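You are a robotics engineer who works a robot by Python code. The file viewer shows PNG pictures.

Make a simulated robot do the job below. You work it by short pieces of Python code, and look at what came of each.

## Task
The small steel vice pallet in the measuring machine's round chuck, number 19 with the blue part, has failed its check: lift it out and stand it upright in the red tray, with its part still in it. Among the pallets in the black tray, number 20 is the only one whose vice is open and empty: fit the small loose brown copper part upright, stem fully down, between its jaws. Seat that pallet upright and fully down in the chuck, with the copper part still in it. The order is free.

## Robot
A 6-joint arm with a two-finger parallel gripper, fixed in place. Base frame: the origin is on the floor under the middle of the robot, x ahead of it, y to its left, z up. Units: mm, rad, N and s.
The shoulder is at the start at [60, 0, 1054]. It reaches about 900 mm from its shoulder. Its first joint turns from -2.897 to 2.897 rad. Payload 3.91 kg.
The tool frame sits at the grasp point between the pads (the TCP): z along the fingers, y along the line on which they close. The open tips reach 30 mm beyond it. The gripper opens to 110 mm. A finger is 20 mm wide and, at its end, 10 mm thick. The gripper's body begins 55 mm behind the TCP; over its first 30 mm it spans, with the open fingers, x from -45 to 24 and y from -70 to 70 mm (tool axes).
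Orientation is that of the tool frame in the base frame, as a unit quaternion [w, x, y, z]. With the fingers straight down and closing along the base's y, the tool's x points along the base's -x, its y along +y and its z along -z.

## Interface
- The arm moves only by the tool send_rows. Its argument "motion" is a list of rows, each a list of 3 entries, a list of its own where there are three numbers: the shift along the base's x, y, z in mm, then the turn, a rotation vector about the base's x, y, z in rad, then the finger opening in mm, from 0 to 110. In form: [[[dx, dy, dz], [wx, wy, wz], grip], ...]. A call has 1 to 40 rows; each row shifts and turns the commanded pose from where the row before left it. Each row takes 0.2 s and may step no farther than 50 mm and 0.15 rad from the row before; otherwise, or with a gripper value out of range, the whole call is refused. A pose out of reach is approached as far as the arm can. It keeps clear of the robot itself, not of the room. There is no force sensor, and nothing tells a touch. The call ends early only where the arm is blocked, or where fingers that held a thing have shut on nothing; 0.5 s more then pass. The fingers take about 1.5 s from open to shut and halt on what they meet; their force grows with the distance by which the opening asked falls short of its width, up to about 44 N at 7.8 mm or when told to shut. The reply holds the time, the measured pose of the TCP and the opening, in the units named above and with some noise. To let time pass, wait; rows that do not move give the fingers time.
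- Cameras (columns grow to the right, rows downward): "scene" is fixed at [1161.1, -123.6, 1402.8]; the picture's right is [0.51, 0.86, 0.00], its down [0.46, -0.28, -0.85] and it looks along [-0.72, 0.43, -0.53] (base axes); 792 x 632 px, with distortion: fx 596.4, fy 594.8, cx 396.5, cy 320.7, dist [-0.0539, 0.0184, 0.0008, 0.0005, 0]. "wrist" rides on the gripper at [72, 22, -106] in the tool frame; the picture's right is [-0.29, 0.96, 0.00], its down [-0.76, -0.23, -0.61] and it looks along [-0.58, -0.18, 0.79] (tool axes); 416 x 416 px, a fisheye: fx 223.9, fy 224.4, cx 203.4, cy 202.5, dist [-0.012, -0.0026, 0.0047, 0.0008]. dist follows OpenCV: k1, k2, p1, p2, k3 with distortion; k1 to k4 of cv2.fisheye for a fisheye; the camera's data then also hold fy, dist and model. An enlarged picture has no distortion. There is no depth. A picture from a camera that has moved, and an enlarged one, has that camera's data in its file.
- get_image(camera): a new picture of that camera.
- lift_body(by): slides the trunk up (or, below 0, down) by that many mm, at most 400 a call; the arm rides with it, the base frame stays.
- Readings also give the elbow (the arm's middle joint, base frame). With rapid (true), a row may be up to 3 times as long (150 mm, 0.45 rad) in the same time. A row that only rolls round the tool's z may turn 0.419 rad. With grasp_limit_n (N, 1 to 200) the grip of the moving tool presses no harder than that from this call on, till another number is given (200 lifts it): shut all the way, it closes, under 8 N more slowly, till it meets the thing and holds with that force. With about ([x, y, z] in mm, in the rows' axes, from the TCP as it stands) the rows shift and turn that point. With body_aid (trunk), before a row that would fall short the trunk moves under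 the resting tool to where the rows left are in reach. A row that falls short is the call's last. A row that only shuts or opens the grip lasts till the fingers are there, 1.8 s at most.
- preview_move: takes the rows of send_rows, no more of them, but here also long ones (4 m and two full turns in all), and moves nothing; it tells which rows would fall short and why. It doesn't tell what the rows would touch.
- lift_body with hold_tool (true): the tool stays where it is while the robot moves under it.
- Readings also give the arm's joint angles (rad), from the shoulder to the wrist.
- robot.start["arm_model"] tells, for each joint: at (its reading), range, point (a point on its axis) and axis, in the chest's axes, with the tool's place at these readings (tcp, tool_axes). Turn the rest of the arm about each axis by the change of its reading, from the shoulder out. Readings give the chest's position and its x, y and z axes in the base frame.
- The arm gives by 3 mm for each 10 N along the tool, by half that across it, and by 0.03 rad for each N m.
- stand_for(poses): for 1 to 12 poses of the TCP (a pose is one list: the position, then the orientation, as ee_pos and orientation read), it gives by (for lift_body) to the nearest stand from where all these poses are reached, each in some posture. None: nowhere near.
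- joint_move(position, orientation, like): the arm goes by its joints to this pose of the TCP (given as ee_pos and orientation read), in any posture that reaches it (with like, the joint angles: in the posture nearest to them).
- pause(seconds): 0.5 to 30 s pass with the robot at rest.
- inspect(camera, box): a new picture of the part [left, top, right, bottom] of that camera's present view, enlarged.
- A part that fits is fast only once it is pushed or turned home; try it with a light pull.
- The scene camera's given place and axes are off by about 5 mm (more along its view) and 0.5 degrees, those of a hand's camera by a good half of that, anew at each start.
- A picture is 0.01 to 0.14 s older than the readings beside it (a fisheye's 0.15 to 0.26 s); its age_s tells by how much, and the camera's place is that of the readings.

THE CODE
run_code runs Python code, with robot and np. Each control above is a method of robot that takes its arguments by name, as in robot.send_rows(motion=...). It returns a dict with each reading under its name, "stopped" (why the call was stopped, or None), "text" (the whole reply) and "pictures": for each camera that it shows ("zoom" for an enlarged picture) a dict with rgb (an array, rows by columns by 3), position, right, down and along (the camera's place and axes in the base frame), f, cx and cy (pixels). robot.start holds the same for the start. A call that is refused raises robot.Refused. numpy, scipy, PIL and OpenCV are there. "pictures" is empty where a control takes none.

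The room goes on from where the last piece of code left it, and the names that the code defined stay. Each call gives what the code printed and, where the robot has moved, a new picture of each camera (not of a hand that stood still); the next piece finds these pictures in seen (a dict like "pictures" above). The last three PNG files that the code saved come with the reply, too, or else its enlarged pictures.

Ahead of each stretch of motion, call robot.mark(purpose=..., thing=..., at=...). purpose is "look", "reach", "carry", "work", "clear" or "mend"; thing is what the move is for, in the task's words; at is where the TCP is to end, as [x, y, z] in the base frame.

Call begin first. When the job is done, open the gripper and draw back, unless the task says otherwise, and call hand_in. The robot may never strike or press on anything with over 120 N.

Request:
begin()

```text
The code runs in /workdir/runs/start0.
clock: 0.0
ee_pos: [260.0, 304.2, 1100.0]
orientation: [0.0, -0.001, 1.0, -0.001]
opening: 109.8
joint angles: [-0.988, 0.204, 0.0, 1.613, 0.0, 1.325, 0.988]
elbow: [83.2, 36.5, 1417.5]
trunk travel left (down, up): [-494.0, 96.0]
chest position: [0.4, 0.7, 1054.1]
chest axes: [[1.0, 0.0004, -0.0001], [-0.0004, 1.0, -0.001], [0.0001, 0.001, 1.0]]
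at 0 s; pictures: scene, wrist
```

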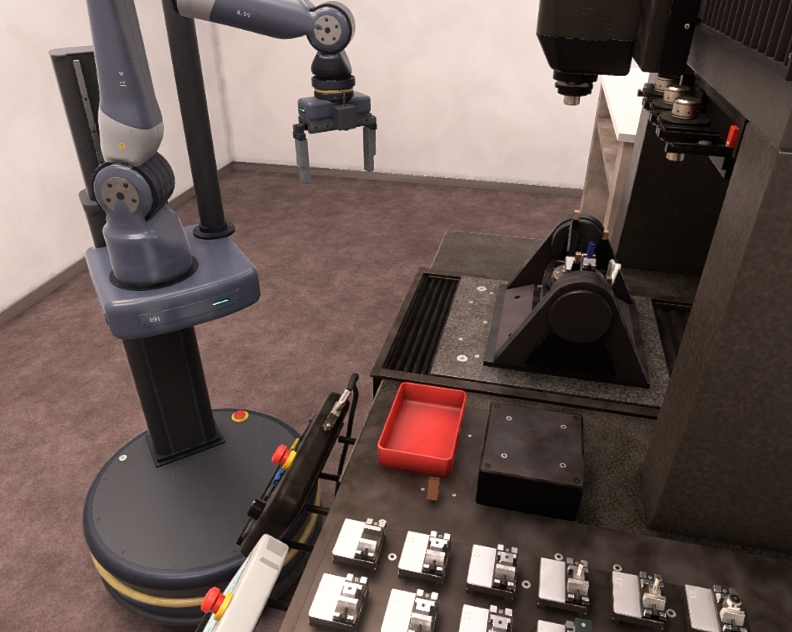

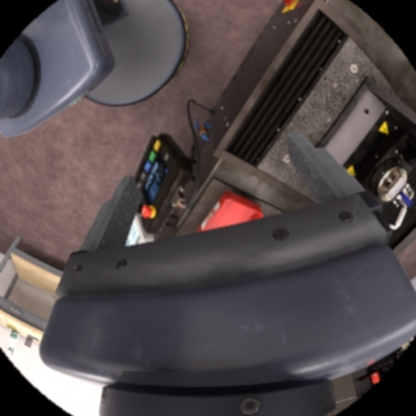

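```python
print(robot.start.keys())
for k,v in robot.start.items():
    if k!='pictures': print(k, v)
for c,p in robot.start['pictures'].items():
    print(c,{k:v for k,v in p.items() if k!='rgb'})
r=robot.inspect(camera='scene',box=[520,200,652,332])
r=robot.inspect(camera='scene',box=[300,480,560,632])
r=robot.inspect(camera='scene',box=[530,480,792,632])
print(r['text'])
```

```text
dict_keys(['stopped', 'text', 'clock', 'ee_pos', 'orientation', 'opening', 'joint angles', 'elbow', 'trunk travel left (down, up)', 'chest position', 'chest axes', 'pictures', 'arm_model'])
stopped None
text clock: 0.0
ee_pos: [260.0, 304.2, 1100.0]
orientation: [0.0, -0.001, 1.0, -0.001]
opening: 109.8
joint angles: [-0.988, 0.204, 0.0, 1.613, 0.0, 1.325, 0.988]
elbow: [83.2, 36.5, 1417.5]
trunk travel left (down, up): [-494.0, 96.0]
chest position: [0.4, 0.7, 1054.1]
chest axes: [[1.0, 0.0004, -0.0001], [-0.0004, 1.0, -0.001], [0.0001, 0.001, 1.0]]
clock 0.0
ee_pos [260.0, 304.2, 1100.0]
orientation [0.0, -0.001, 1.0, -0.001]
opening 109.8
joint angles [-0.988, 0.204, 0.0, 1.613, 0.0, 1.325, 0.988]
elbow [83.2, 36.5, 1417.5]
trunk travel left (down, up) [-494.0, 96.0]
chest position [0.4, 0.7, 1054.1]
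chest axes [[1.0, 0.0004, -0.0001], [-0.0004, 1.0, -0.001], [0.0001, 0.001, 1.0]]
arm_model {'at': [-0.98821, 0.20368, 0.0, 1.61268, 0.0, 1.32523, 0.98768], 'range': [[-2.86234, 2.86234], [-1.46608, 2.05949], [0.0, 0.0], [0.03491, 2.6529], [-2.86234, 2.86234], [-2.00713, 2.00713], [-3.00197, 3.00197]], 'point': [[59.9, -0.9, -165.5], [59.9, -1.1, 0.2], [72.1, 17.3, 107.1], [84.3, 35.5, 362.7], [137.6, 116.6, 307.6], [259.6, 301.7, 252.2], [259.6, 301.8, 182.2]], 'axis': [[0.0001, 0.001, -1.0], [-0.835, 0.5502, 0.0005], [0.0, 0.0, 0.0], [-0.835, 0.5502, 0.0005], [0.5337, 0.8102, -0.2422], [-0.835, 0.5502, 0.0004], [0.0002, 0.001, -1.0]], 'slides': [False, False, False, False, False, False, False], 'tcp': [259.6, 301.9, 47.2], 'tool_axes': [[-1.0, -0.0005, -0.0002], [-0.0005, 1.0, 0.001], [0.0002, 0.001, -1.0]]}
scene {'position': array([1161.1, -123.6, 1402.8]), 'right': array([0.5143, 0.8576, 0.    ]), 'down': array([ 0.4586, -0.275 , -0.8451]), 'along': array([-0.7248,  0.4346, -0.5347]), 'f': 596.4, 'cx': 396.5, 'cy': 320.7, 'fy': 594.8, 'dist': array([-0.0539,  0.0184,  0.0008,  0.0005,  0.    ]), 'model': 'radial', 'age_s': 0.041}
wrist {'position': array([ 186. ,  326.4, 1208.2]), 'right': array([2.902e-01, 9.570e-01, 6.000e-04]), 'down': array([ 0.7594, -0.2306,  0.6084]), 'along': array([ 0.5824, -0.1761, -0.7936]), 'f': 223.9, 'cx': 203.4, 'cy': 202.5, 'fy': 224.4, 'dist': array([-0.012 , -0.0026,  0.0047,  0.0008]), 'model': 'fisheye', 'age_s': 0.227}
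2.90 times; it has an f, cx and cy of its own
at 0 s; pictures: 002_zoom.png, 003_zoom.png, 004_zoom.png
```

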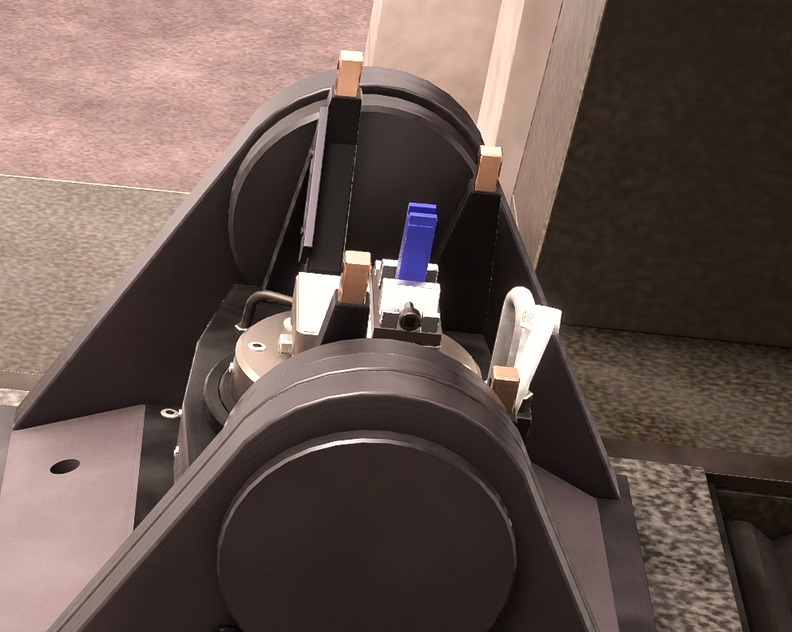

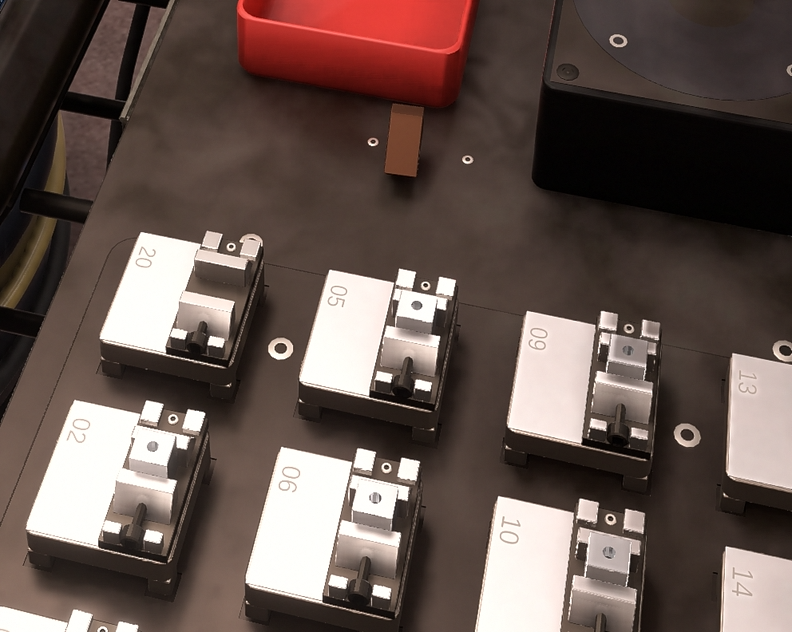

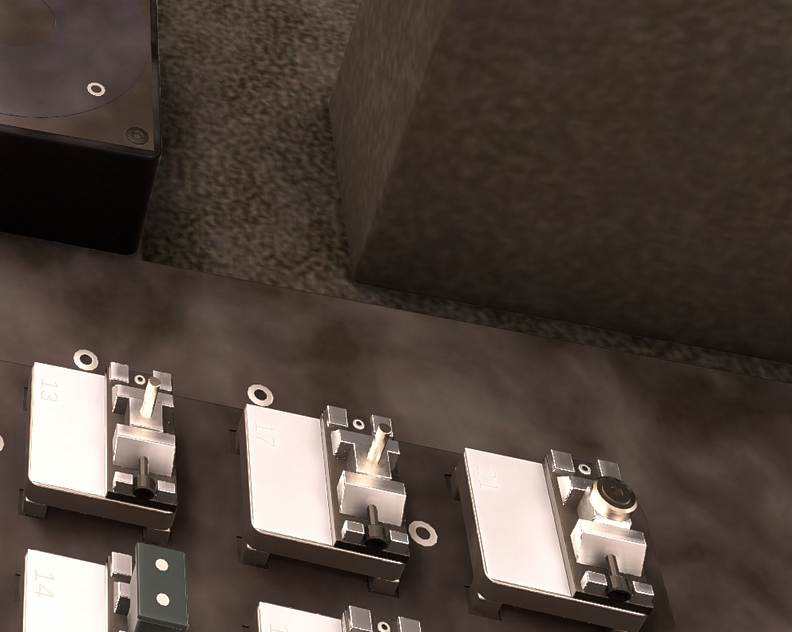

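```python
Z={}
Z['p20']=robot.inspect(camera='scene',box=[320,505,400,580])['pictures']['zoom']
Z['cu']=robot.inspect(camera='scene',box=[400,460,470,520])['pictures']['zoom']
Z['ch']=robot.inspect(camera='scene',box=[545,225,630,295])['pictures']['zoom']
for k,p in Z.items(): print(k,{k:v for k,v in p.items() if k!='rgb'},p['rgb'].shape)
```

```text
p20 {'position': array([1161.1, -123.6, 1402.8]), 'right': array([0.5143, 0.8576, 0.    ]), 'down': array([ 0.4586, -0.275 , -0.8451]), 'along': array([-0.7248,  0.4346, -0.5347]), 'f': 4904.1, 'cx': 699.6, 'cy': -1526.0, 'age_s': 0.041} (632, 792, 3)
cu {'position': array([1161.1, -123.6, 1402.8]), 'right': array([0.5143, 0.8576, 0.    ]), 'down': array([ 0.4586, -0.275 , -0.8451]), 'along': array([-0.7248,  0.4346, -0.5347]), 'f': 6189.3, 'cx': -5.3, 'cy': -1453.2, 'age_s': 0.041} (632, 792, 3)
ch {'position': array([1161.1, -123.6, 1402.8]), 'right': array([0.5143, 0.8576, 0.    ]), 'down': array([ 0.4586, -0.275 , -0.8451]), 'along': array([-0.7248,  0.4346, -0.5347]), 'f': 5310.3, 'cx': -1315.8, 'cy': 862.7, 'age_s': 0.041} (632, 792, 3)
at 0 s; pictures: 005_zoom.png, 006_zoom.png, 007_zoom.png
```

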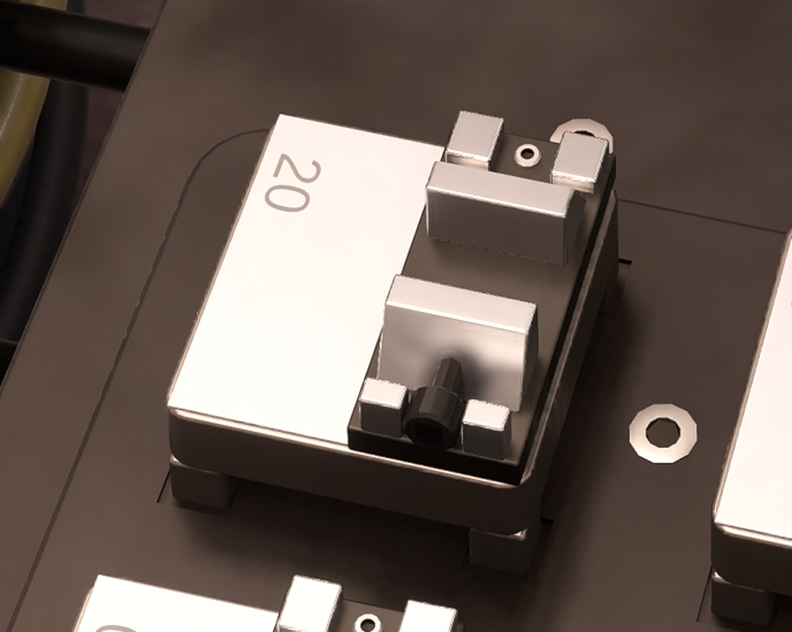

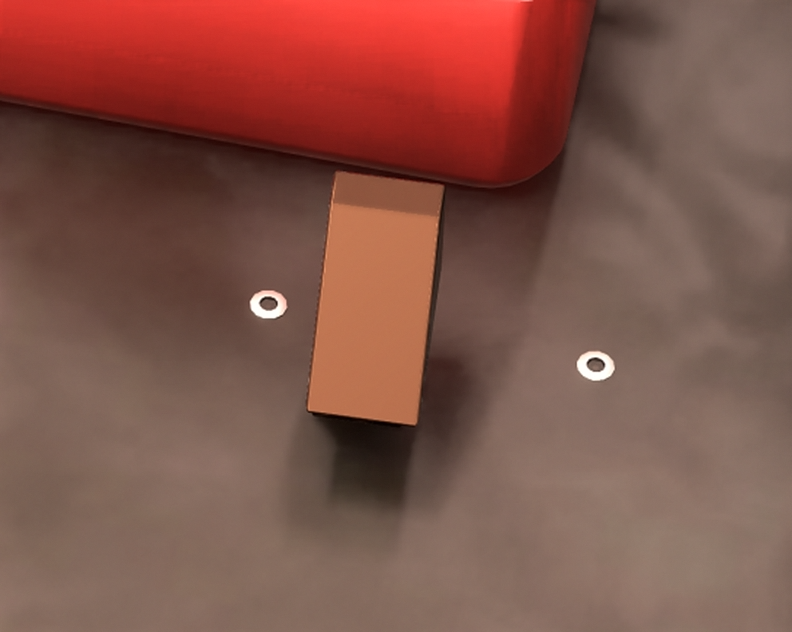

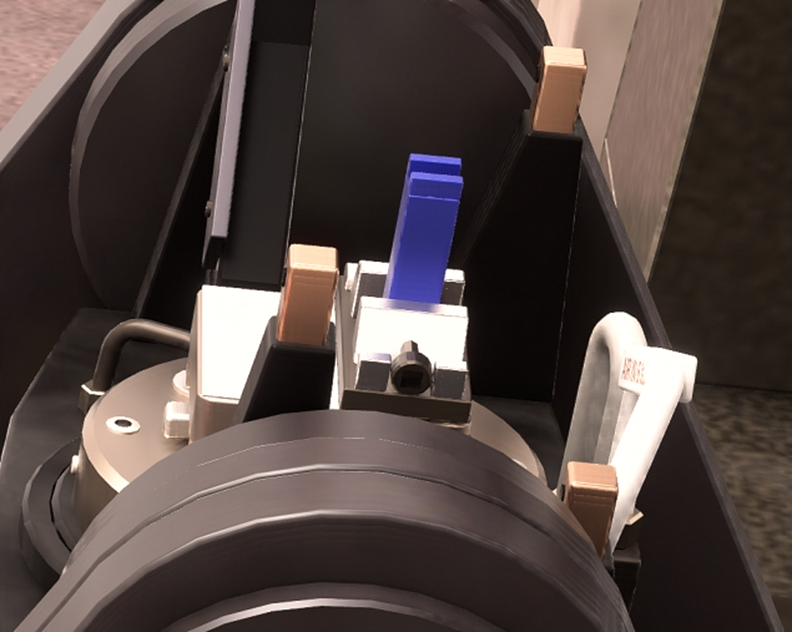

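```python
import cv2
from PIL import Image, ImageDraw
from scipy.spatial.transform import Rotation as R
from scipy.optimize import least_squares
np.set_printoptions(precision=3,suppress=True)
def ray(p,u,v):
    fx=p['f']; fy=p.get('fy',fx)
    if 'dist' in p and p.get('model')=='fisheye':
        K=np.array([[fx,0,p['cx']],[0,fy,p['cy']],[0,0,1.]])
        x,y=cv2.fisheye.undistortPoints(np.array([[[u,v]]],float),K,np.array(p['dist'],float))[0,0]
    elif 'dist' in p:
        K=np.array([[fx,0,p['cx']],[0,fy,p['cy']],[0,0,1.]])
        x,y=cv2.undistortPoints(np.array([[[u,v]]],float),K,np.array(p['dist'],float))[0,0]
    else:
        x,y=(u-p['cx'])/fx,(v-p['cy'])/fy
    d=x*np.array(p['right'])+y*np.array(p['down'])+np.array(p['along'])
    return np.array(p['position'],float),d/np.linalg.norm(d)
def onz(p,u,v,z):
    o,d=ray(p,u,v); return o+d*(z-o[2])/d[2]
def proj(p,P):
    P=np.atleast_2d(np.array(P,float))-p['position']
    c=np.stack([P@p['right'],P@p['down'],P@p['along']],1)
    fx=p['f']; fy=p.get('fy',fx)
    K=np.array([[fx,0,p['cx']],[0,fy,p['cy']],[0,0,1.]])
    if 'dist' in p and p.get('model')=='fisheye':
        return cv2.fisheye.projectPoints(c[None],np.zeros(3),np.zeros(3),K,np.array(p['dist'],float))[0][0]
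    if 'dist' in p:
        return cv2.projectPoints(c,np.zeros(3),np.zeros(3),K,np.array(p['dist'],float))[0][:,0]
    return np.stack([c[:,0]/c[:,2]*fx+p['cx'],c[:,1]/c[:,2]*fy+p['cy']],1)
def tri(*obs):
    A=np.zeros((3,3));b=np.zeros(3);rs=[ray(*o) for o in obs]
    for o,d in rs:
        M=np.eye(3)-np.outer(d,d);A+=M;b+=M@o
    P=np.linalg.solve(A,b)
    return P,[round(float(np.linalg.norm(np.cross(P-o,d))),2) for o,d in rs]
S0=robot.start['pictures']['scene'];W0=robot.start['pictures']['wrist']
Z['w_ch']=robot.inspect(camera='wrist',box=[346,150,416,235])['pictures']['zoom']
Z['w_tr']=robot.inspect(camera='wrist',box=[170,140,300,250])['pictures']['zoom']
Z['w_pl']=robot.inspect(camera='wrist',box=[260,20,416,180])['pictures']['zoom']
```

```text
at 0 s; pictures: 008_zoom.png, 009_zoom.png, 010_zoom.png
```

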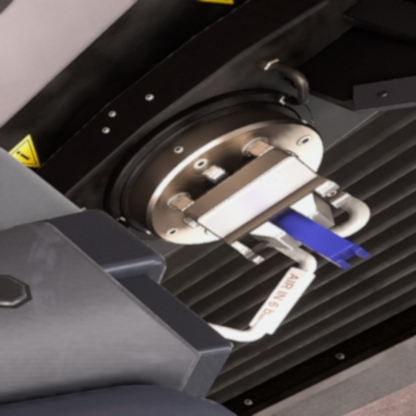

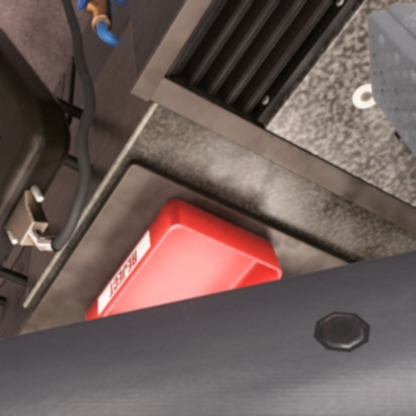

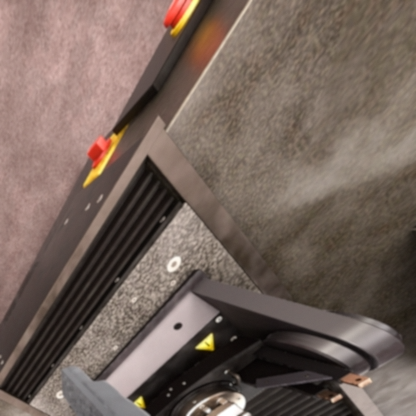

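```python
for k in ['w_ch','w_tr','w_pl']: print(k,{a:v for a,v in Z[k].items() if a!='rgb'})
print('blue far',tri((Z['ch'],435,160),(Z['w_ch'],366,255)))
print('blue near',tri((Z['ch'],435,178),(Z['w_ch'],347,266)))
print('washer1',tri((S0,462,358),(Z['w_tr'],364,96)))
print('washer2',tri((S0,481,289),(Z['w_pl'],174,264)))
print('frame corner',tri((S0,372,375),(Z['w_tr'],133,93)))
print('frame corner2',tri((S0,418,268),(Z['w_pl'],160,116)))
print('tray c',tri((S0,403,383),(Z['w_tr'],172,200)))
Z['tray']=robot.inspect(camera='scene',box=[360,360,500,510])['pictures']['zoom']
Z['mach']=robot.inspect(camera='scene',box=[460,0,792,330])['pictures']['zoom']
Z['rob']=robot.inspect(camera='scene',box=[260,0,420,200])['pictures']['zoom']
```

```text
w_ch {'position': array([ 186. ,  326.4, 1208.2]), 'right': array([0.29 , 0.957, 0.001]), 'down': array([ 0.759, -0.231,  0.608]), 'along': array([ 0.582, -0.176, -0.794]), 'f': 574.3, 'cx': -428.3, 'cy': 248.6, 'age_s': 0.227}
w_tr {'position': array([ 186. ,  326.4, 1208.2]), 'right': array([0.29 , 0.957, 0.001]), 'down': array([ 0.759, -0.231,  0.608]), 'along': array([ 0.582, -0.176, -0.794]), 'f': 660.3, 'cx': 101.7, 'cy': 233.2, 'age_s': 0.227}
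w_pl {'position': array([ 186. ,  326.4, 1208.2]), 'right': array([0.29 , 0.957, 0.001]), 'down': array([ 0.759, -0.231,  0.608]), 'along': array([ 0.582, -0.176, -0.794]), 'f': 203.8, 'cx': -21.2, 'cy': 436.8, 'age_s': 0.227}
blue far (array([500.992, 687.442, 953.888]), [5.34, 5.34])
blue near (array([507.145, 681.028, 953.963]), [5.42, 5.42])
washer1 (array([451.956, 447.837, 751.59 ]), [3.76, 3.76])
washer2 (array([259.175, 644.163, 752.744]), [6.64, 6.64])
frame corner (array([403.566, 282.484, 743.724]), [3.05, 3.05])
frame corner2 (array([ 90.474, 588.97 , 746.479]), [9.98, 9.98])
tray c (array([486.995, 293.508, 776.786]), [0.13, 0.13])
at 0 s; pictures: 011_zoom.png, 012_zoom.png, 013_zoom.png
```

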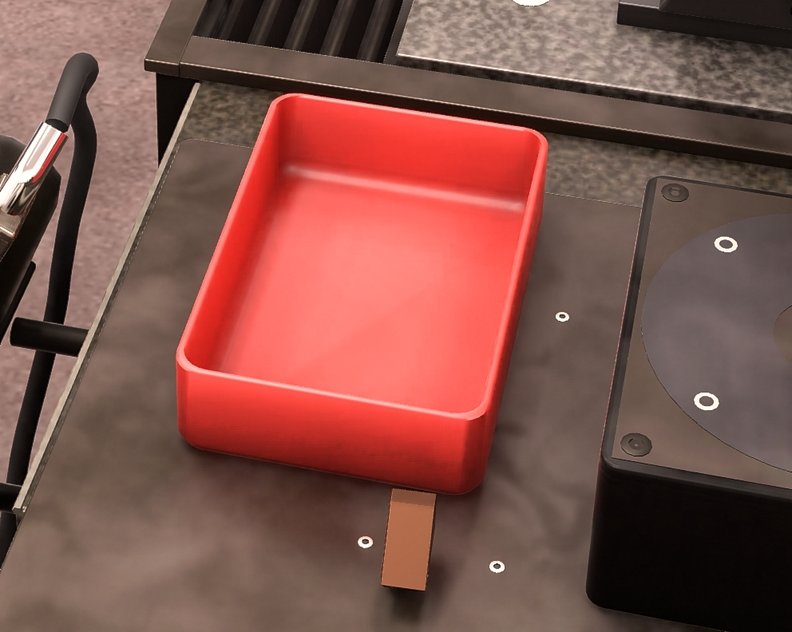

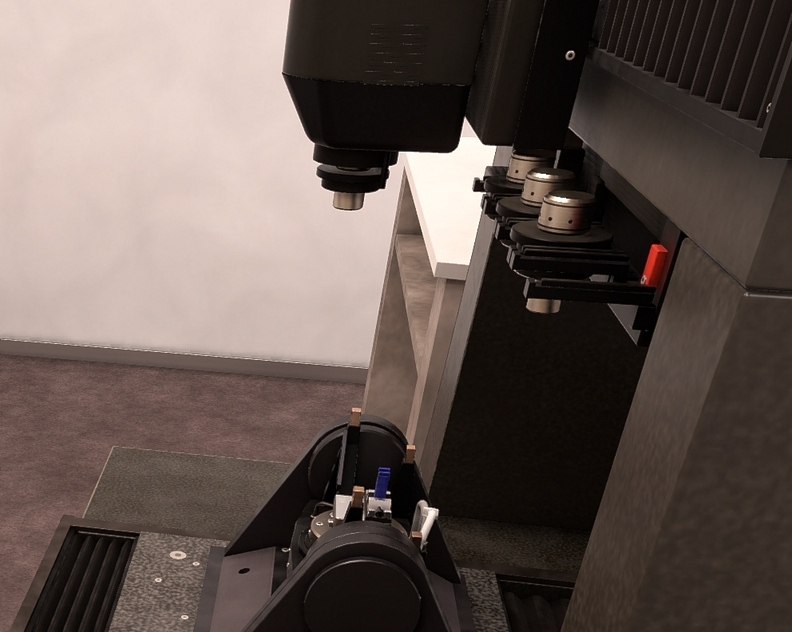

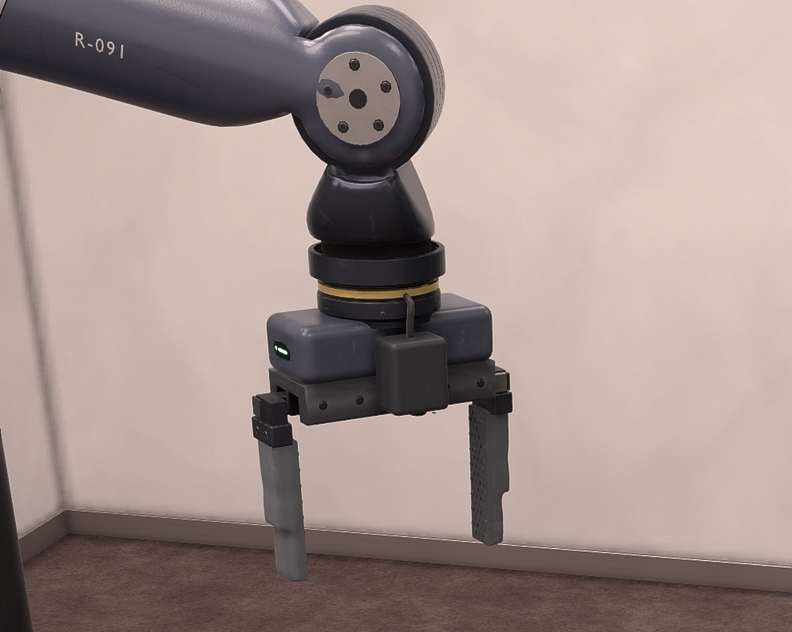

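```python
p=Z['p20']
for z in [760,770]:
    c=[onz(p,*uv,z) for uv in [(279,114),(166,408),(526,482),(620,178)]]
    print(z,np.array(c),[np.linalg.norm(c[i]-c[(i+1)%4]).round(1) for i in range(4)],[np.degrees(np.arctan2(*(c[(i+1)%4]-c[i])[[1,0]])).round(1) for i in range(4)])
p=Z['tray']
c=[onz(p,*uv,777) for uv in [(278,90),(172,365),(483,420),(550,130)]]
print(np.array(c),[np.linalg.norm(c[i]-c[(i+1)%4]).round(1) for i in range(4)])
def vert(p,uv_top,ztop,uv_bot):
    T=onz(p,*uv_top,ztop);o,d=ray(p,*uv_bot)
    t=(T[:2]-o[:2])@d[:2]/(d[:2]@d[:2]);return T,o+t*d
print(vert(p,(330,394),777,(326,474)))
p=Z['cu']
for z in [780,790,800]:
    c=[onz(p,*uv,z) for uv in [(335,171),(331,203),(307,411),(416,425),(439,216),(444,184)]]
    print(np.array(c))
print('head',onz(Z['mach'],349,209,1250),onz(Z['mach'],349,209,1230),onz(Z['mach'],349,209,1200))
print(proj(Z['rob'],[[260,304.2-60,1070],[260,304.2+60,1070],[260,304.2,1305]]))
```

```text
760 [[676.985  88.029 760.   ]
 [716.827  48.833 760.   ]
 [755.865  89.255 760.   ]
 [715.826 128.701 760.   ]] [np.float64(55.9), np.float64(56.2), np.float64(56.2), np.float64(56.2)] [np.float64(-44.5), np.float64(46.0), np.float64(135.4), np.float64(-133.7)]
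770 [[684.517  84.737 770.   ]
 [723.739  46.15  770.   ]
 [762.169  85.944 770.   ]
 [722.753 124.776 770.   ]] [np.float64(55.0), np.float64(55.3), np.float64(55.3), np.float64(55.4)] [np.float64(-44.5), np.float64(46.0), np.float64(135.4), np.float64(-133.7)]
[[482.874 293.787 777.   ]
 [596.708 180.634 777.   ]
 [674.588 259.167 777.   ]
 [560.073 372.908 777.   ]] [np.float64(160.5), np.float64(110.6), np.float64(161.4), np.float64(110.5)]
(array([637.205, 220.766, 777.   ]), array([636.77 , 220.103, 737.732]))
[[686.736 213.611 780.   ]
 [691.129 210.057 780.   ]
 [718.629 188.134 780.   ]
 [727.645 198.78  780.   ]
 [700.339 221.03  780.   ]
 [696.077 224.753 780.   ]]
[[694.353 208.197 790.   ]
 [698.675 204.7   790.   ]
 [725.733 183.128 790.   ]
 [734.604 193.604 790.   ]
 [707.737 215.496 790.   ]
 [703.544 219.159 790.   ]]
[[701.969 202.782 800.   ]
 [706.221 199.342 800.   ]
 [732.838 178.123 800.   ]
 [741.564 188.427 800.   ]
 [715.135 209.963 800.   ]
 [711.011 213.566 800.   ]]
head [ 656.052  416.11  1250.   ] [ 589.947  486.752 1230.   ] [ 490.788  592.716 1200.   ]
[[299.581 574.093]
 [493.642 537.754]
 [374.626  84.773]]
at 0 s; pictures: none, as the robot has not moved
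```

```python
th=np.radians(45.7)
B=np.array([np.cos(th),np.sin(th),0]);A=np.array([-np.sin(th),np.cos(th),0]);UP=np.array([0,0,1.])
M=np.stack([B,A,UP])  # base -> (b,a,z)
def m(P): return M@np.array(P)
def onplane(p,u,v,n,c):
    o,d=ray(p,u,v); return o+d*(c-o@n)/(d@n)
print('col base',m(onz(S0,648,527,730)))
bc=m(onz(S0,648,527,730))[0]
p=Z['mach']
for uv in [(745,293),(685,236),(570,128),(590,50),(760,157)]:
    print(uv,m(onplane(p,*uv,B,bc)),m(onplane(p,*uv,B,bc-20)))
print('red tab',tri((S0,733,136),(W0,376,379)), m(tri((S0,733,136),(W0,376,379))[0]))
print('blue',m([504,684,954]))
for a in [-100,-50,0,50,100,150]:
    print(a,m(onplane(p,349,209,A,a)),m(onplane(p,283,75,A,a-40)),m(onplane(p,310,142,A,a-40)))
e=tri((S0,282,455),(W0,148,211));print('estop',e,m(e[0]))
e=tri((S0,330,425),(Z['w_tr'],22,232));print('clip',e,m(e[0]))
print('p20',m([716,88,760]),'tray',m([579,277,777]),'cu',m([708,206,780]),'shoulder',m([60,0,1054]),'tcp',m([260,304,1100]))
Z['pend']=robot.inspect(camera='scene',box=[170,350,400,632])['pictures']['zoom']
Z['w_pend']=robot.inspect(camera='wrist',box=[110,120,230,260])['pictures']['zoom']
Z['w_br']=robot.inspect(camera='wrist',box=[320,320,416,416])['pictures']['zoom']
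```

```text
col base [ 936.12 -320.23  730.  ]
(745, 293) [ 936.12  -327.179 1251.662] [ 916.12  -382.422 1265.811]
(685, 236) [ 936.12  -218.003 1252.715] [ 916.12  -283.466 1266.765]
(570, 128) [ 936.12   144.149 1255.435] [ 916.12    44.784 1269.23 ]
(590, 50) [ 936.12   141.267 1313.146] [ 916.12    42.172 1321.538]
(760, 157) [ 936.12  -288.865 1305.763] [ 916.12  -347.695 1314.847]
red tab (array([ 772.982,  562.43 , 1227.205]), [4.5, 4.5]) [ 942.389 -160.408 1227.205]
blue [841.535 117.007 954.   ]
-100 [ 759.588 -100.    1233.67 ] [ 705.993 -140.    1319.405] [ 727.598 -140.    1281.402]
-50 [ 761.858  -50.    1223.323] [ 704.933  -90.    1314.041] [ 727.928  -90.    1273.593]
0 [ 764.129    0.    1212.977] [ 703.873  -40.    1308.676] [ 728.258  -40.    1265.784]
50 [ 766.4    50.   1202.63] [ 702.813   10.    1303.312] [ 728.588   10.    1257.975]
100 [ 768.67   100.    1192.283] [ 701.753   60.    1297.948] [ 728.918   60.    1250.166]
150 [ 770.941  150.    1181.936] [ 700.693  110.    1292.583] [ 729.247  110.    1242.357]
estop (array([509.669,  66.283, 743.971]), [2.74, 2.74]) [ 403.399 -318.474  743.971]
clip (array([496.498, 156.036, 753.838]), [4.22, 4.22]) [ 458.435 -246.362  753.838]
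p20 [ 563.046 -450.975  760.   ] tray [ 602.629 -220.925  777.   ] cu [ 641.911 -362.837  780.   ] shoulder [  41.905  -42.942 1054.   ] tcp [ 399.159   26.238 1100.   ]
at 0 s; pictures: 014_zoom.png, 015_zoom.png, 016_zoom.png
```

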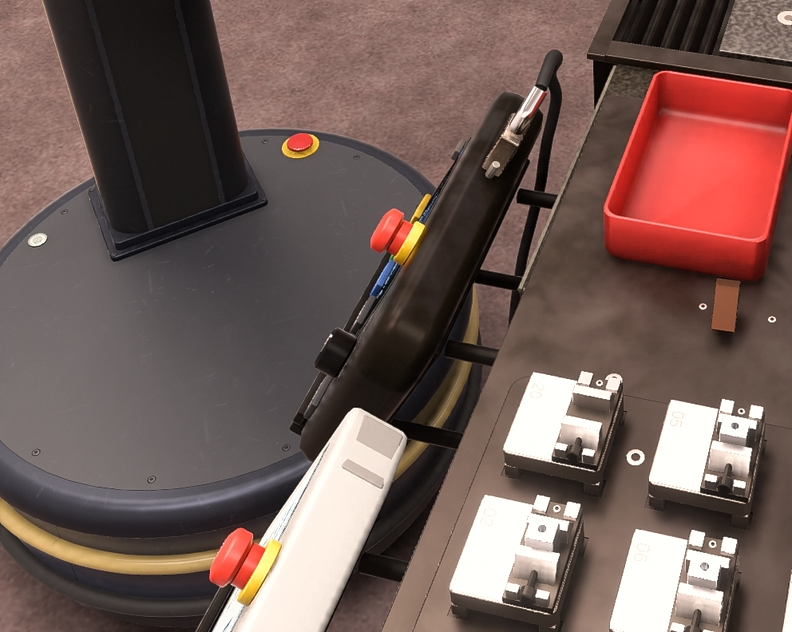

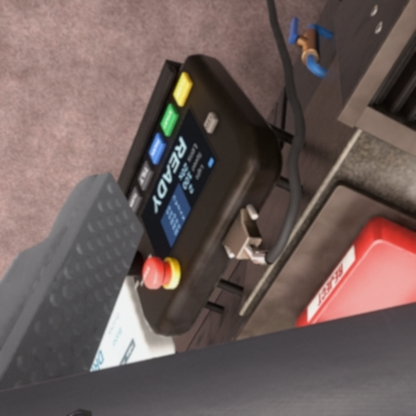

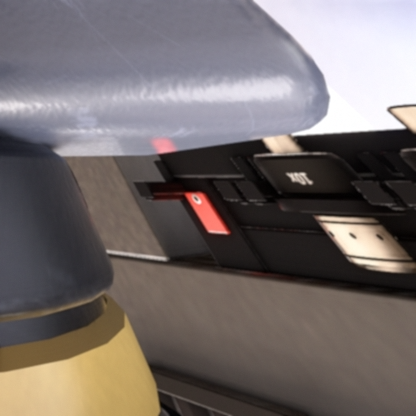

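```python
def up(p,name,s=2,gamma=1.0):
    im=p['rgb']
    if gamma!=1: im=(255*(im/255.)**gamma).astype(np.uint8)
    im=cv2.resize(im,None,fx=s,fy=s,interpolation=cv2.INTER_CUBIC)
    Image.fromarray(im).save(name)
Z['w_tn']=robot.inspect(camera='wrist',box=[340,90,416,270])['pictures']['zoom']
up(Z['w_tn'],'a.png',2,0.7)
up(Z['cu'],'b.png',1,0.5)
Z['tn']=robot.inspect(camera='scene',box=[520,200,652,332])['pictures']['zoom']
for uv,w in [((350,55),(354,380)),((490,150),(330,398))]:
    e=tri((Z['tn'],*uv),(Z['w_pl'],*w));print(m(e[0]),e[1])
for z in [940,960,980]:
    print(z,[m(onz(Z['tn'],*uv,z)) for uv in [(350,55),(490,150),(357,256),(506,372)]])
def Rtool(tilt,yaw=0.):
    t=np.radians(tilt);Rz=R.from_rotvec([0,0,np.radians(yaw)]).as_matrix()
    z=np.sin(t)*B-np.cos(t)*UP;y=A;x=np.cross(y,z)
    return Rz@np.stack([x,y,z],1)
def q(Rm): x=R.from_matrix(Rm).as_quat();return [x[3],x[0],x[1],x[2]]
def Rq(o): return R.from_quat([o[1],o[2],o[3],o[0]]).as_matrix()
for t in [30,35,40]:
    print(t,robot.stand_for(poses=[list(M.T@[815,117,905])+q(Rtool(t)),list(M.T@[815,117,960])+q(Rtool(t)),list(M.T@[590,-221,778])+q(Rtool(t)),list(M.T@[546,-451,778])+q(Rtool(t))])['text'])
```

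```text
[811.995 219.556 969.476] [0.68, 0.68]
[872.264 207.8   940.278] [2.27, 2.27]
940 [array([817.677, 294.997, 940.   ]), array([870.847, 202.998, 940.   ]), array([816.433,  89.431, 940.   ]), array([864.88 ,   6.295, 940.   ])]
960 [array([813.562, 242.607, 960.   ]), array([864.435, 154.584, 960.   ]), array([812.373,  45.924, 960.   ]), array([858.725, -33.619, 960.   ])]
980 [array([809.448, 190.216, 980.   ]), array([858.023, 106.169, 980.   ]), array([808.312,   2.417, 980.   ]), array([852.571, -73.533, 980.   ])]
30 by: None
35 by: None
40 by: None
at 0 s; pictures: scene, wrist, a.png, b.png
```

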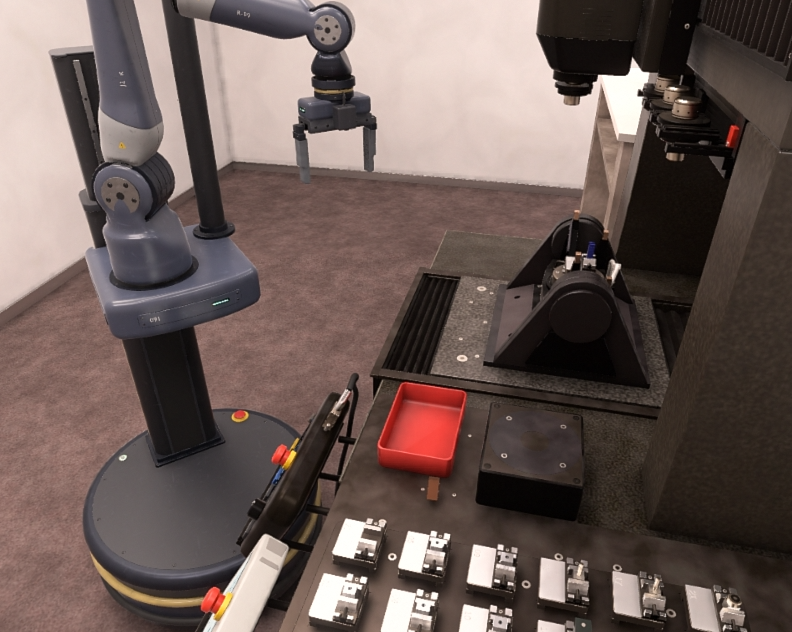

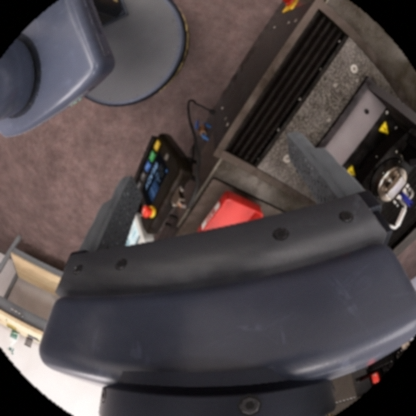

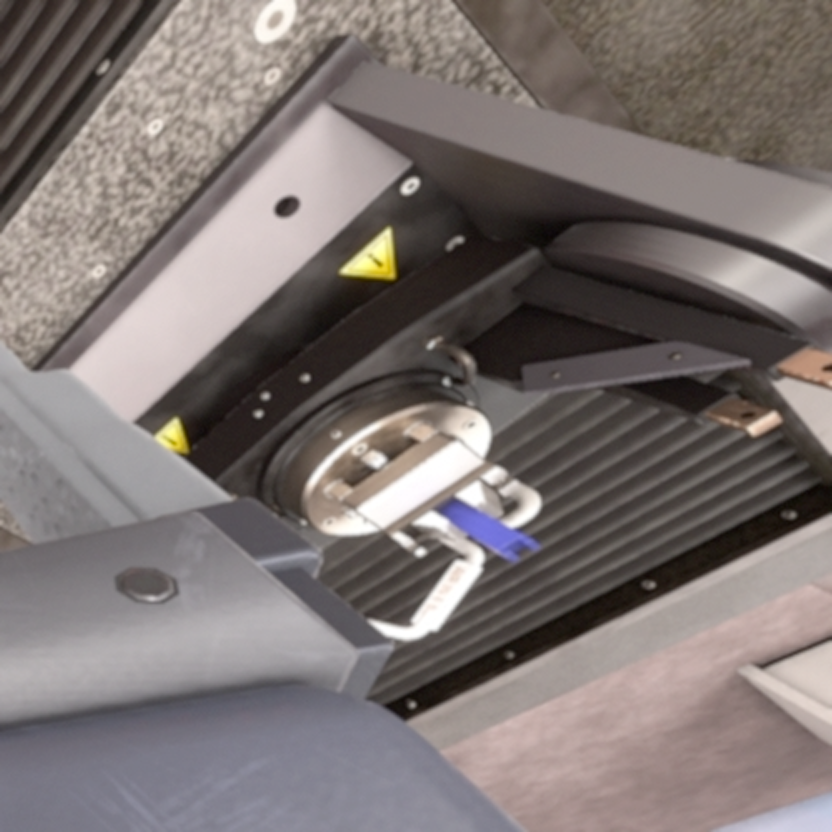

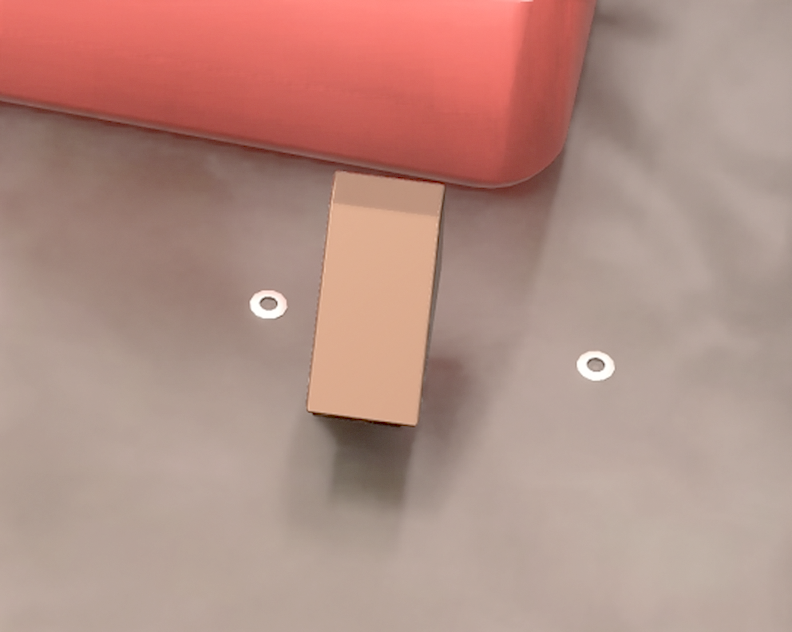

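```python
am=robot.start['arm_model']
def fk(qs,chest_z=1054.1):
    P=np.array(am['tcp']);Rm=np.array(am['tool_axes']).T
    for i in range(6,-1,-1):
        ax=np.array(am['axis'][i])
        if np.linalg.norm(ax)<.5: continue
        Ri=R.from_rotvec(ax/np.linalg.norm(ax)*(qs[i]-am['at'][i])).as_matrix();pt=np.array(am['point'][i])
        P=Ri@(P-pt)+pt;Rm=Ri@Rm
    return P+[0.4,0.7,chest_z],Rm
idx=[0,1,3,4,5,6]
def ik(P,Rm,q0=None,cz=1054.1):
    q0=np.array(am['at'] if q0 is None else q0,float)
    lo=np.array(am['range'])[idx,0];hi=np.array(am['range'])[idx,1]
    def f(x):
        qq=np.zeros(7);qq[idx]=x;p,r=fk(qq,cz)
        return np.r_[p-P,200*R.from_matrix(r@Rm.T).as_rotvec()]
    s=least_squares(f,np.clip(q0[idx],lo+1e-4,hi-1e-4),bounds=(lo,hi));qq=np.zeros(7);qq[idx]=s.x
    return qq,np.linalg.norm(s.fun)
for nm,c in [('chuck',[828,117,890]),('chuckup',[828,117,940]),('tray',[606,-221,755]),('p20',[563,-451,753]),('cu',[642,-363,770])]:
    for t in [0,25,35,45,55,65]:
        Rm=Rtool(t);P=M.T@c-30*Rm[:,2]
        qq,e=ik(P,Rm)
        print(nm,t,qq,round(e,1),robot.stand_for(poses=[[float(x) for x in list(P)+q(Rm)]])['text'])
```

```text
chuck 0 [-0.999  1.47   0.     0.035 -0.     1.372  0.201] 74.7 by: None
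chuck 25 [-1.027  1.488  0.     0.035 -0.104  1.175  0.247] 6.0 by: None
chuck 35 [-1.039  1.325  0.     0.426 -0.192  0.803  0.333] 0.0 by: None
chuck 45 [-1.051  1.245  0.     0.677 -0.392  0.483  0.531] 0.0 by: 0.0
chuck 55 [-1.062  1.221  0.     0.835 -0.991  0.259  1.129] 0.0 by: 0.0
chuck 65 [-1.071  1.236  0.     0.931 -2.089  0.285  2.224] 0.0 by: 0.0
chuckup 0 [-0.999  1.405  0.     0.035 -0.     1.422  0.201] 78.8 by: None
chuckup 25 [-1.027  1.419  0.     0.035 -0.101  1.231  0.239] 9.6 by: None
chuckup 35 [-1.039  1.27   0.     0.387 -0.177  0.896  0.31 ] 0.0 by: None
chuckup 45 [-1.051  1.174  0.     0.662 -0.339  0.563  0.47 ] 0.0 by: 0.0
chuckup 55 [-1.062  1.138  0.     0.837 -0.778  0.31   0.908] 0.0 by: 0.0
chuckup 65 [-1.071  1.144  0.     0.949 -1.842  0.257  1.968] 0.0 by: 0.0
tray 0 [-0.493  1.225  0.     0.951 -0.001  0.966 -0.304] 0.0 by: 0.0
tray 25 [-0.433  1.094  0.     1.367  0.518  0.308 -0.831] 0.0 by: 0.0
tray 35 [-0.405  1.096  0.     1.48  -1.531 -0.22   1.203] 0.0 by: 0.0
tray 45 [-0.378  1.13   0.     1.561 -0.812 -0.408  0.463] 0.0 by: 0.0
tray 55 [-0.352  1.193  0.     1.606 -0.611 -0.662  0.237] 0.0 by: 0.0
tray 65 [-0.329  1.28   0.     1.614 -0.541 -0.916  0.139] 0.0 by: 0.0
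p20 0 [-0.134  1.438  0.     0.486 -0.001  1.218 -0.663] 0.0 by: -100.0
p20 25 [-0.029  1.262  0.     0.961  0.499  0.658 -1.127] 0.0 by: -100.0
p20 35 [ 0.015  1.253  0.     1.069 -2.242 -0.559  1.611] 0.0 by: -100.0
p20 45 [ 0.057  1.273  0.     1.14  -1.801 -0.579  1.161] 0.0 by: 0.0
p20 55 [ 0.095  1.319  0.     1.176 -1.47  -0.695  0.821] 0.0 by: 0.0
p20 65 [ 0.126  1.387  0.     1.176 -1.268 -0.859  0.613] 0.0 by: 0.0
cu 0 [-0.308  1.492  0.     0.317 -0.001  1.334 -0.489] 0.0 by: None
cu 25 [-0.23   1.245  0.     0.933  0.396  0.628 -0.851] 0.0 by: 0.0
cu 35 [-0.196  1.223  0.     1.069 -2.324 -0.46   1.866] 0.0 by: -100.0
cu 45 [-0.163  1.232  0.     1.165 -1.715 -0.437  1.249] 0.0 by: 0.0
cu 55 [-0.133  1.271  0.     1.222 -1.252 -0.561  0.776] 0.0 by: 0.0
cu 65 [-0.107  1.334  0.     1.24  -1.01  -0.749  0.526] 0.0 by: 0.0
at 0 s; pictures: scene, wrist
```

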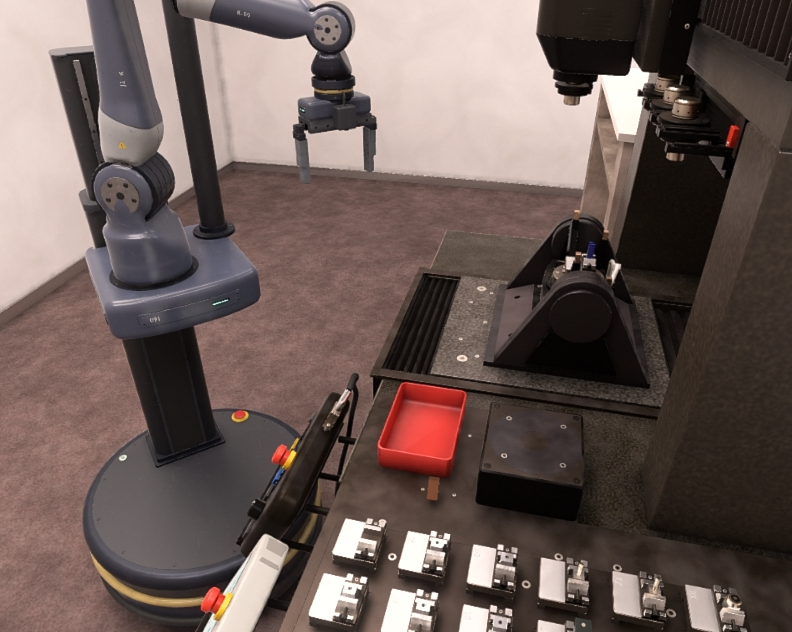

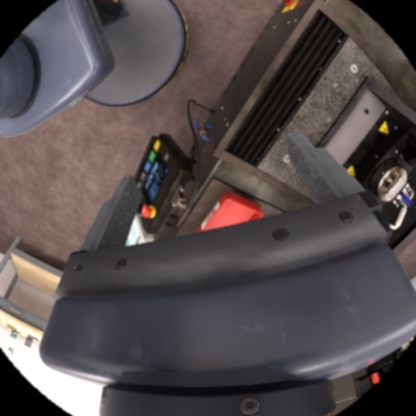

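```python
from scipy.spatial.transform import Slerp
from scipy.interpolate import PchipInterpolator
CMD={'P':np.array([260,304.2,1100.]),'R':Rq([0,0,1,0]),'g':110.}
def plan(wps,v=35.,w=0.11,start=None,nmin=2):
    """wps: list of (P base,R,grip). Smooth path, eased at both ends."""
    st=start or CMD
    Ps=[st['P']]+[np.array(x[0],float) for x in wps];Rs=[st['R']]+[x[1] for x in wps];gs=[st['g']]+[x[2] for x in wps]
    s=[0]
    for i in range(1,len(Ps)):
        s.append(s[-1]+max(np.linalg.norm(Ps[i]-Ps[i-1])/v,R.from_matrix(Rs[i]@Rs[i-1].T).magnitude()/w,1e-3))
    s=np.array(s);L=s[-1];n=max(nmin,int(np.ceil(L+2)))
    k=np.arange(n)+.5;vel=np.minimum(1,np.minimum(k,n-k)/2.2);u=np.r_[0,np.cumsum(vel)];u=np.clip(u/u[-1]*L,0,L)
    PP=PchipInterpolator(s,np.array(Ps)@M.T)(u)@M
    rv=np.array([R.from_matrix(r@Rs[0].T).as_rotvec() for r in Rs]);RR=R.from_rotvec(PchipInterpolator(s,rv)(u))
    G=np.interp(u,s,gs)
    return [[[float(x) for x in PP[i+1]-PP[i]],[float(x) for x in (RR[i+1]*RR[i].inv()).as_rotvec()],float(G[i+1])] for i in range(n)]
LOG=[]
def go(wps,v=35.,w=0.11,nmin=2,extra=None,**kw):
    rows=plan(wps,v,w,nmin=nmin)+(extra or [])
    r=robot.send_rows(motion=rows,**kw)
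    CMD.update(P=np.array(wps[-1][0],float),R=wps[-1][1],g=rows[-1][2]);LOG.append(r);rep(r);return r
def rep(r):
    print('stopped',r['stopped'],'t',r['clock'],'m',m(r['ee_pos']),'cmd',m(CMD['P']),'rot err(deg,m)',np.degrees(m(R.from_matrix(Rq(r['orientation'])@CMD['R'].T).as_rotvec())),'open',r['opening'],'q',r['joint angles'],'chest',r['chest position'])
def sim(rows,q0,cz=1054.1,start=None,step=3):
    st=start or CMD;P=st['P'].copy();Rm=st['R'].copy();qq=q0
    for i,r in enumerate(rows):
        P=P+r[0];Rm=R.from_rotvec(r[1]).as_matrix()@Rm;q1,e=ik(P,Rm,qq,cz)
        if i%step==0 or i==len(rows)-1: print(i,m(P).round(0),q1[idx].round(2),round(e,1),np.abs(q1-qq).max().round(2))
        qq=q1
    return qq
def W(b,a,z): return M.T@np.array([b,a,z],float)
R40=Rtool(40)
rows=plan([(W(720,115,990),R40,80),(W(809,117,913),R40,80),(W(809,117,950),R40,80),(W(690,100,990),R40,80),(W(640,-43,990),R40,80),(W(590,-221,880),R40,80),(W(590,-221,780),R40,80)],v=40)
print(len(rows));sim(rows,np.array(am['at']),step=2)
print(robot.preview_move(motion=rows)['text'])
```

```text
31
0 [ 407.   30. 1100.] [-1.    0.22  1.6  -0.02  1.3   0.98] 0.0 0.03
2 [ 466.   54. 1094.] [-1.08  0.3   1.54 -0.14  1.11  0.88] 0.0 0.12
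4 [ 534.   79. 1076.] [-1.12  0.42  1.48 -0.26  0.87  0.78] 0.0 0.12
6 [ 599.   97. 1051.] [-1.12  0.57  1.39 -0.35  0.67  0.69] 0.0 0.09
8 [ 663.  110. 1020.] [-1.1   0.74  1.25 -0.39  0.55  0.61] 0.0 0.09
10 [726. 115. 986.] [-1.08  0.93  1.02 -0.35  0.54  0.52] 0.0 0.13
12 [798. 117. 924.] [-1.05  1.22  0.64 -0.28  0.61  0.43] 0.0 0.2
14 [807. 117. 955.] [-1.05  1.22  0.56 -0.25  0.7   0.38] 0.0 0.06
16 [726. 108. 985.] [-1.07  0.93  1.03 -0.34  0.53  0.51] 0.0 0.26
18 [673.  78. 990.] [-1.04  0.78  1.3  -0.39  0.41  0.54] 0.0 0.09
20 [649.  -8. 990.] [-0.87  0.69  1.45 -0.16  0.31  0.21] 0.0 0.21
22 [627. -87. 983.] [-0.7   0.66  1.53  0.24  0.26 -0.31] 0.0 0.28
24 [ 603. -171.  945.] [-0.51  0.72  1.58  0.84  0.25 -1.05] 0.0 0.38
26 [ 590. -220.  890.] [-0.4   0.84  1.57  1.32  0.26 -1.62] 0.0 0.25
28 [ 590. -221.  820.] [-0.39  1.01  1.55  1.84  0.26 -2.16] 0.0 0.29
30 [ 590. -221.  780.] [-0.39  1.11  1.52  2.06  0.29 -2.39] 0.0 0.05
every row is in reach
at 0 s; pictures: scene, wrist
```

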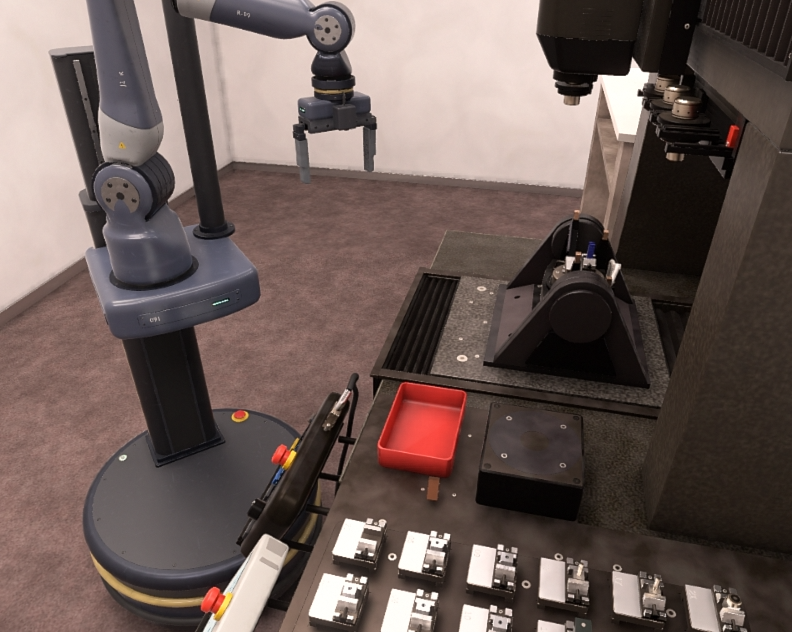

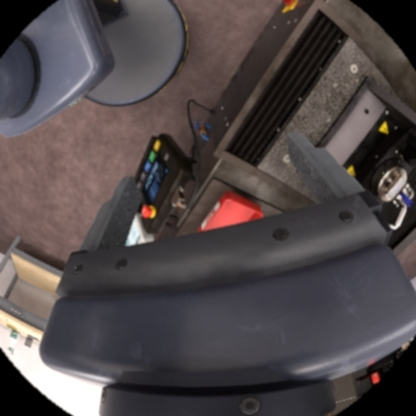

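```python
def mark(p,t,P): robot.mark(purpose=p,thing=t,at=[float(round(x,1)) for x in P])
mark('reach','pallet 19 with the blue part',W(720,115,985))
r=go([(W(720,115,985),R40,82)],v=38)
print(r['pictures'].keys())
```

```text
stopped None t 3.5 m [717.33  114.706 985.3  ] cmd [720. 115. 985.] rot err(deg,m) [ 0.053  0.16  -0.244] open 82.2 q [-1.079, 0.902, 0.0, 1.07, -0.365, 0.522, 0.543] chest [0.0, 2.0, 1054.4]
dict_keys([])
at 3 s; pictures: scene, wrist
```

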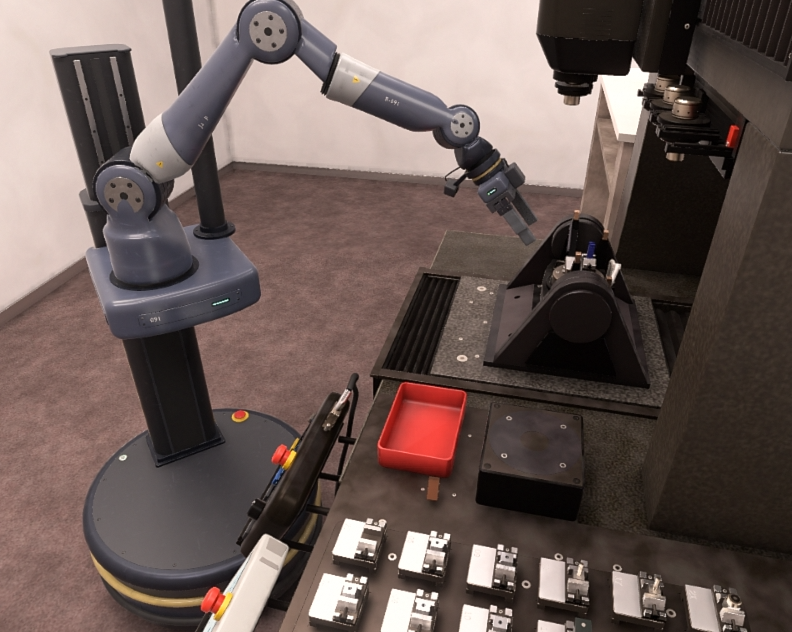

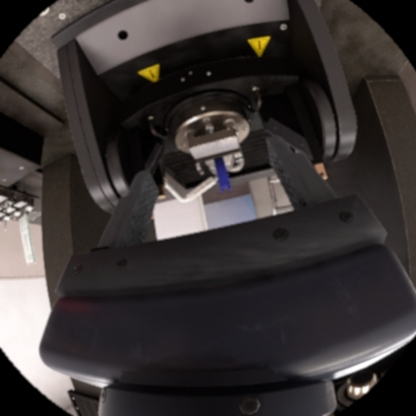

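```python
r=robot.get_image(camera='wrist');print(r['text']);W1=r['pictures']['wrist']
print({k:v for k,v in W1.items() if k!='rgb'})
print({k:v for k,v in seen['wrist'].items() if k!='rgb'})
def zoom(name,cam,box):
    r=robot.inspect(camera=cam,box=box);Z[name]=r['pictures']['zoom'];return Z[name]
up(zoom('w1','wrist',[168,105,258,195]),'a.png',2.5,0.8)
up(zoom('w1b','wrist',[100,0,300,160]),'b.png',2.5,0.7)
up(zoom('s1','scene',[430,140,570,260]),'c.png',1,0.8)
print({k:v for k,v in Z['w1'].items() if k!='rgb'})
```

```text
taken
{'position': array([ 316.8,  521.3, 1022.1]), 'right': array([-0.526,  0.83 ,  0.188]), 'down': array([ 0.301, -0.025,  0.953]), 'along': array([ 0.795,  0.558, -0.237]), 'f': 223.9, 'cx': 203.4, 'cy': 202.5, 'fy': 224.4, 'dist': array([-0.012, -0.003,  0.005,  0.001]), 'model': 'fisheye', 'age_s': 0.229}
{'position': array([ 316.8,  521.3, 1022.1]), 'right': array([-0.526,  0.83 ,  0.188]), 'down': array([ 0.301, -0.025,  0.953]), 'along': array([ 0.795,  0.558, -0.237]), 'f': 223.9, 'cx': 203.4, 'cy': 202.5, 'fy': 224.4, 'dist': array([-0.012, -0.003,  0.005,  0.001]), 'model': 'fisheye', 'age_s': 0.229}
{'position': array([ 316.8,  521.3, 1022.1]), 'right': array([-0.526,  0.83 ,  0.188]), 'down': array([ 0.301, -0.025,  0.953]), 'along': array([ 0.795,  0.558, -0.237]), 'f': 939.3, 'cx': 162.3, 'cy': 447.0, 'age_s': 0.229}
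at 3 s; pictures: a.png, b.png, c.png
```

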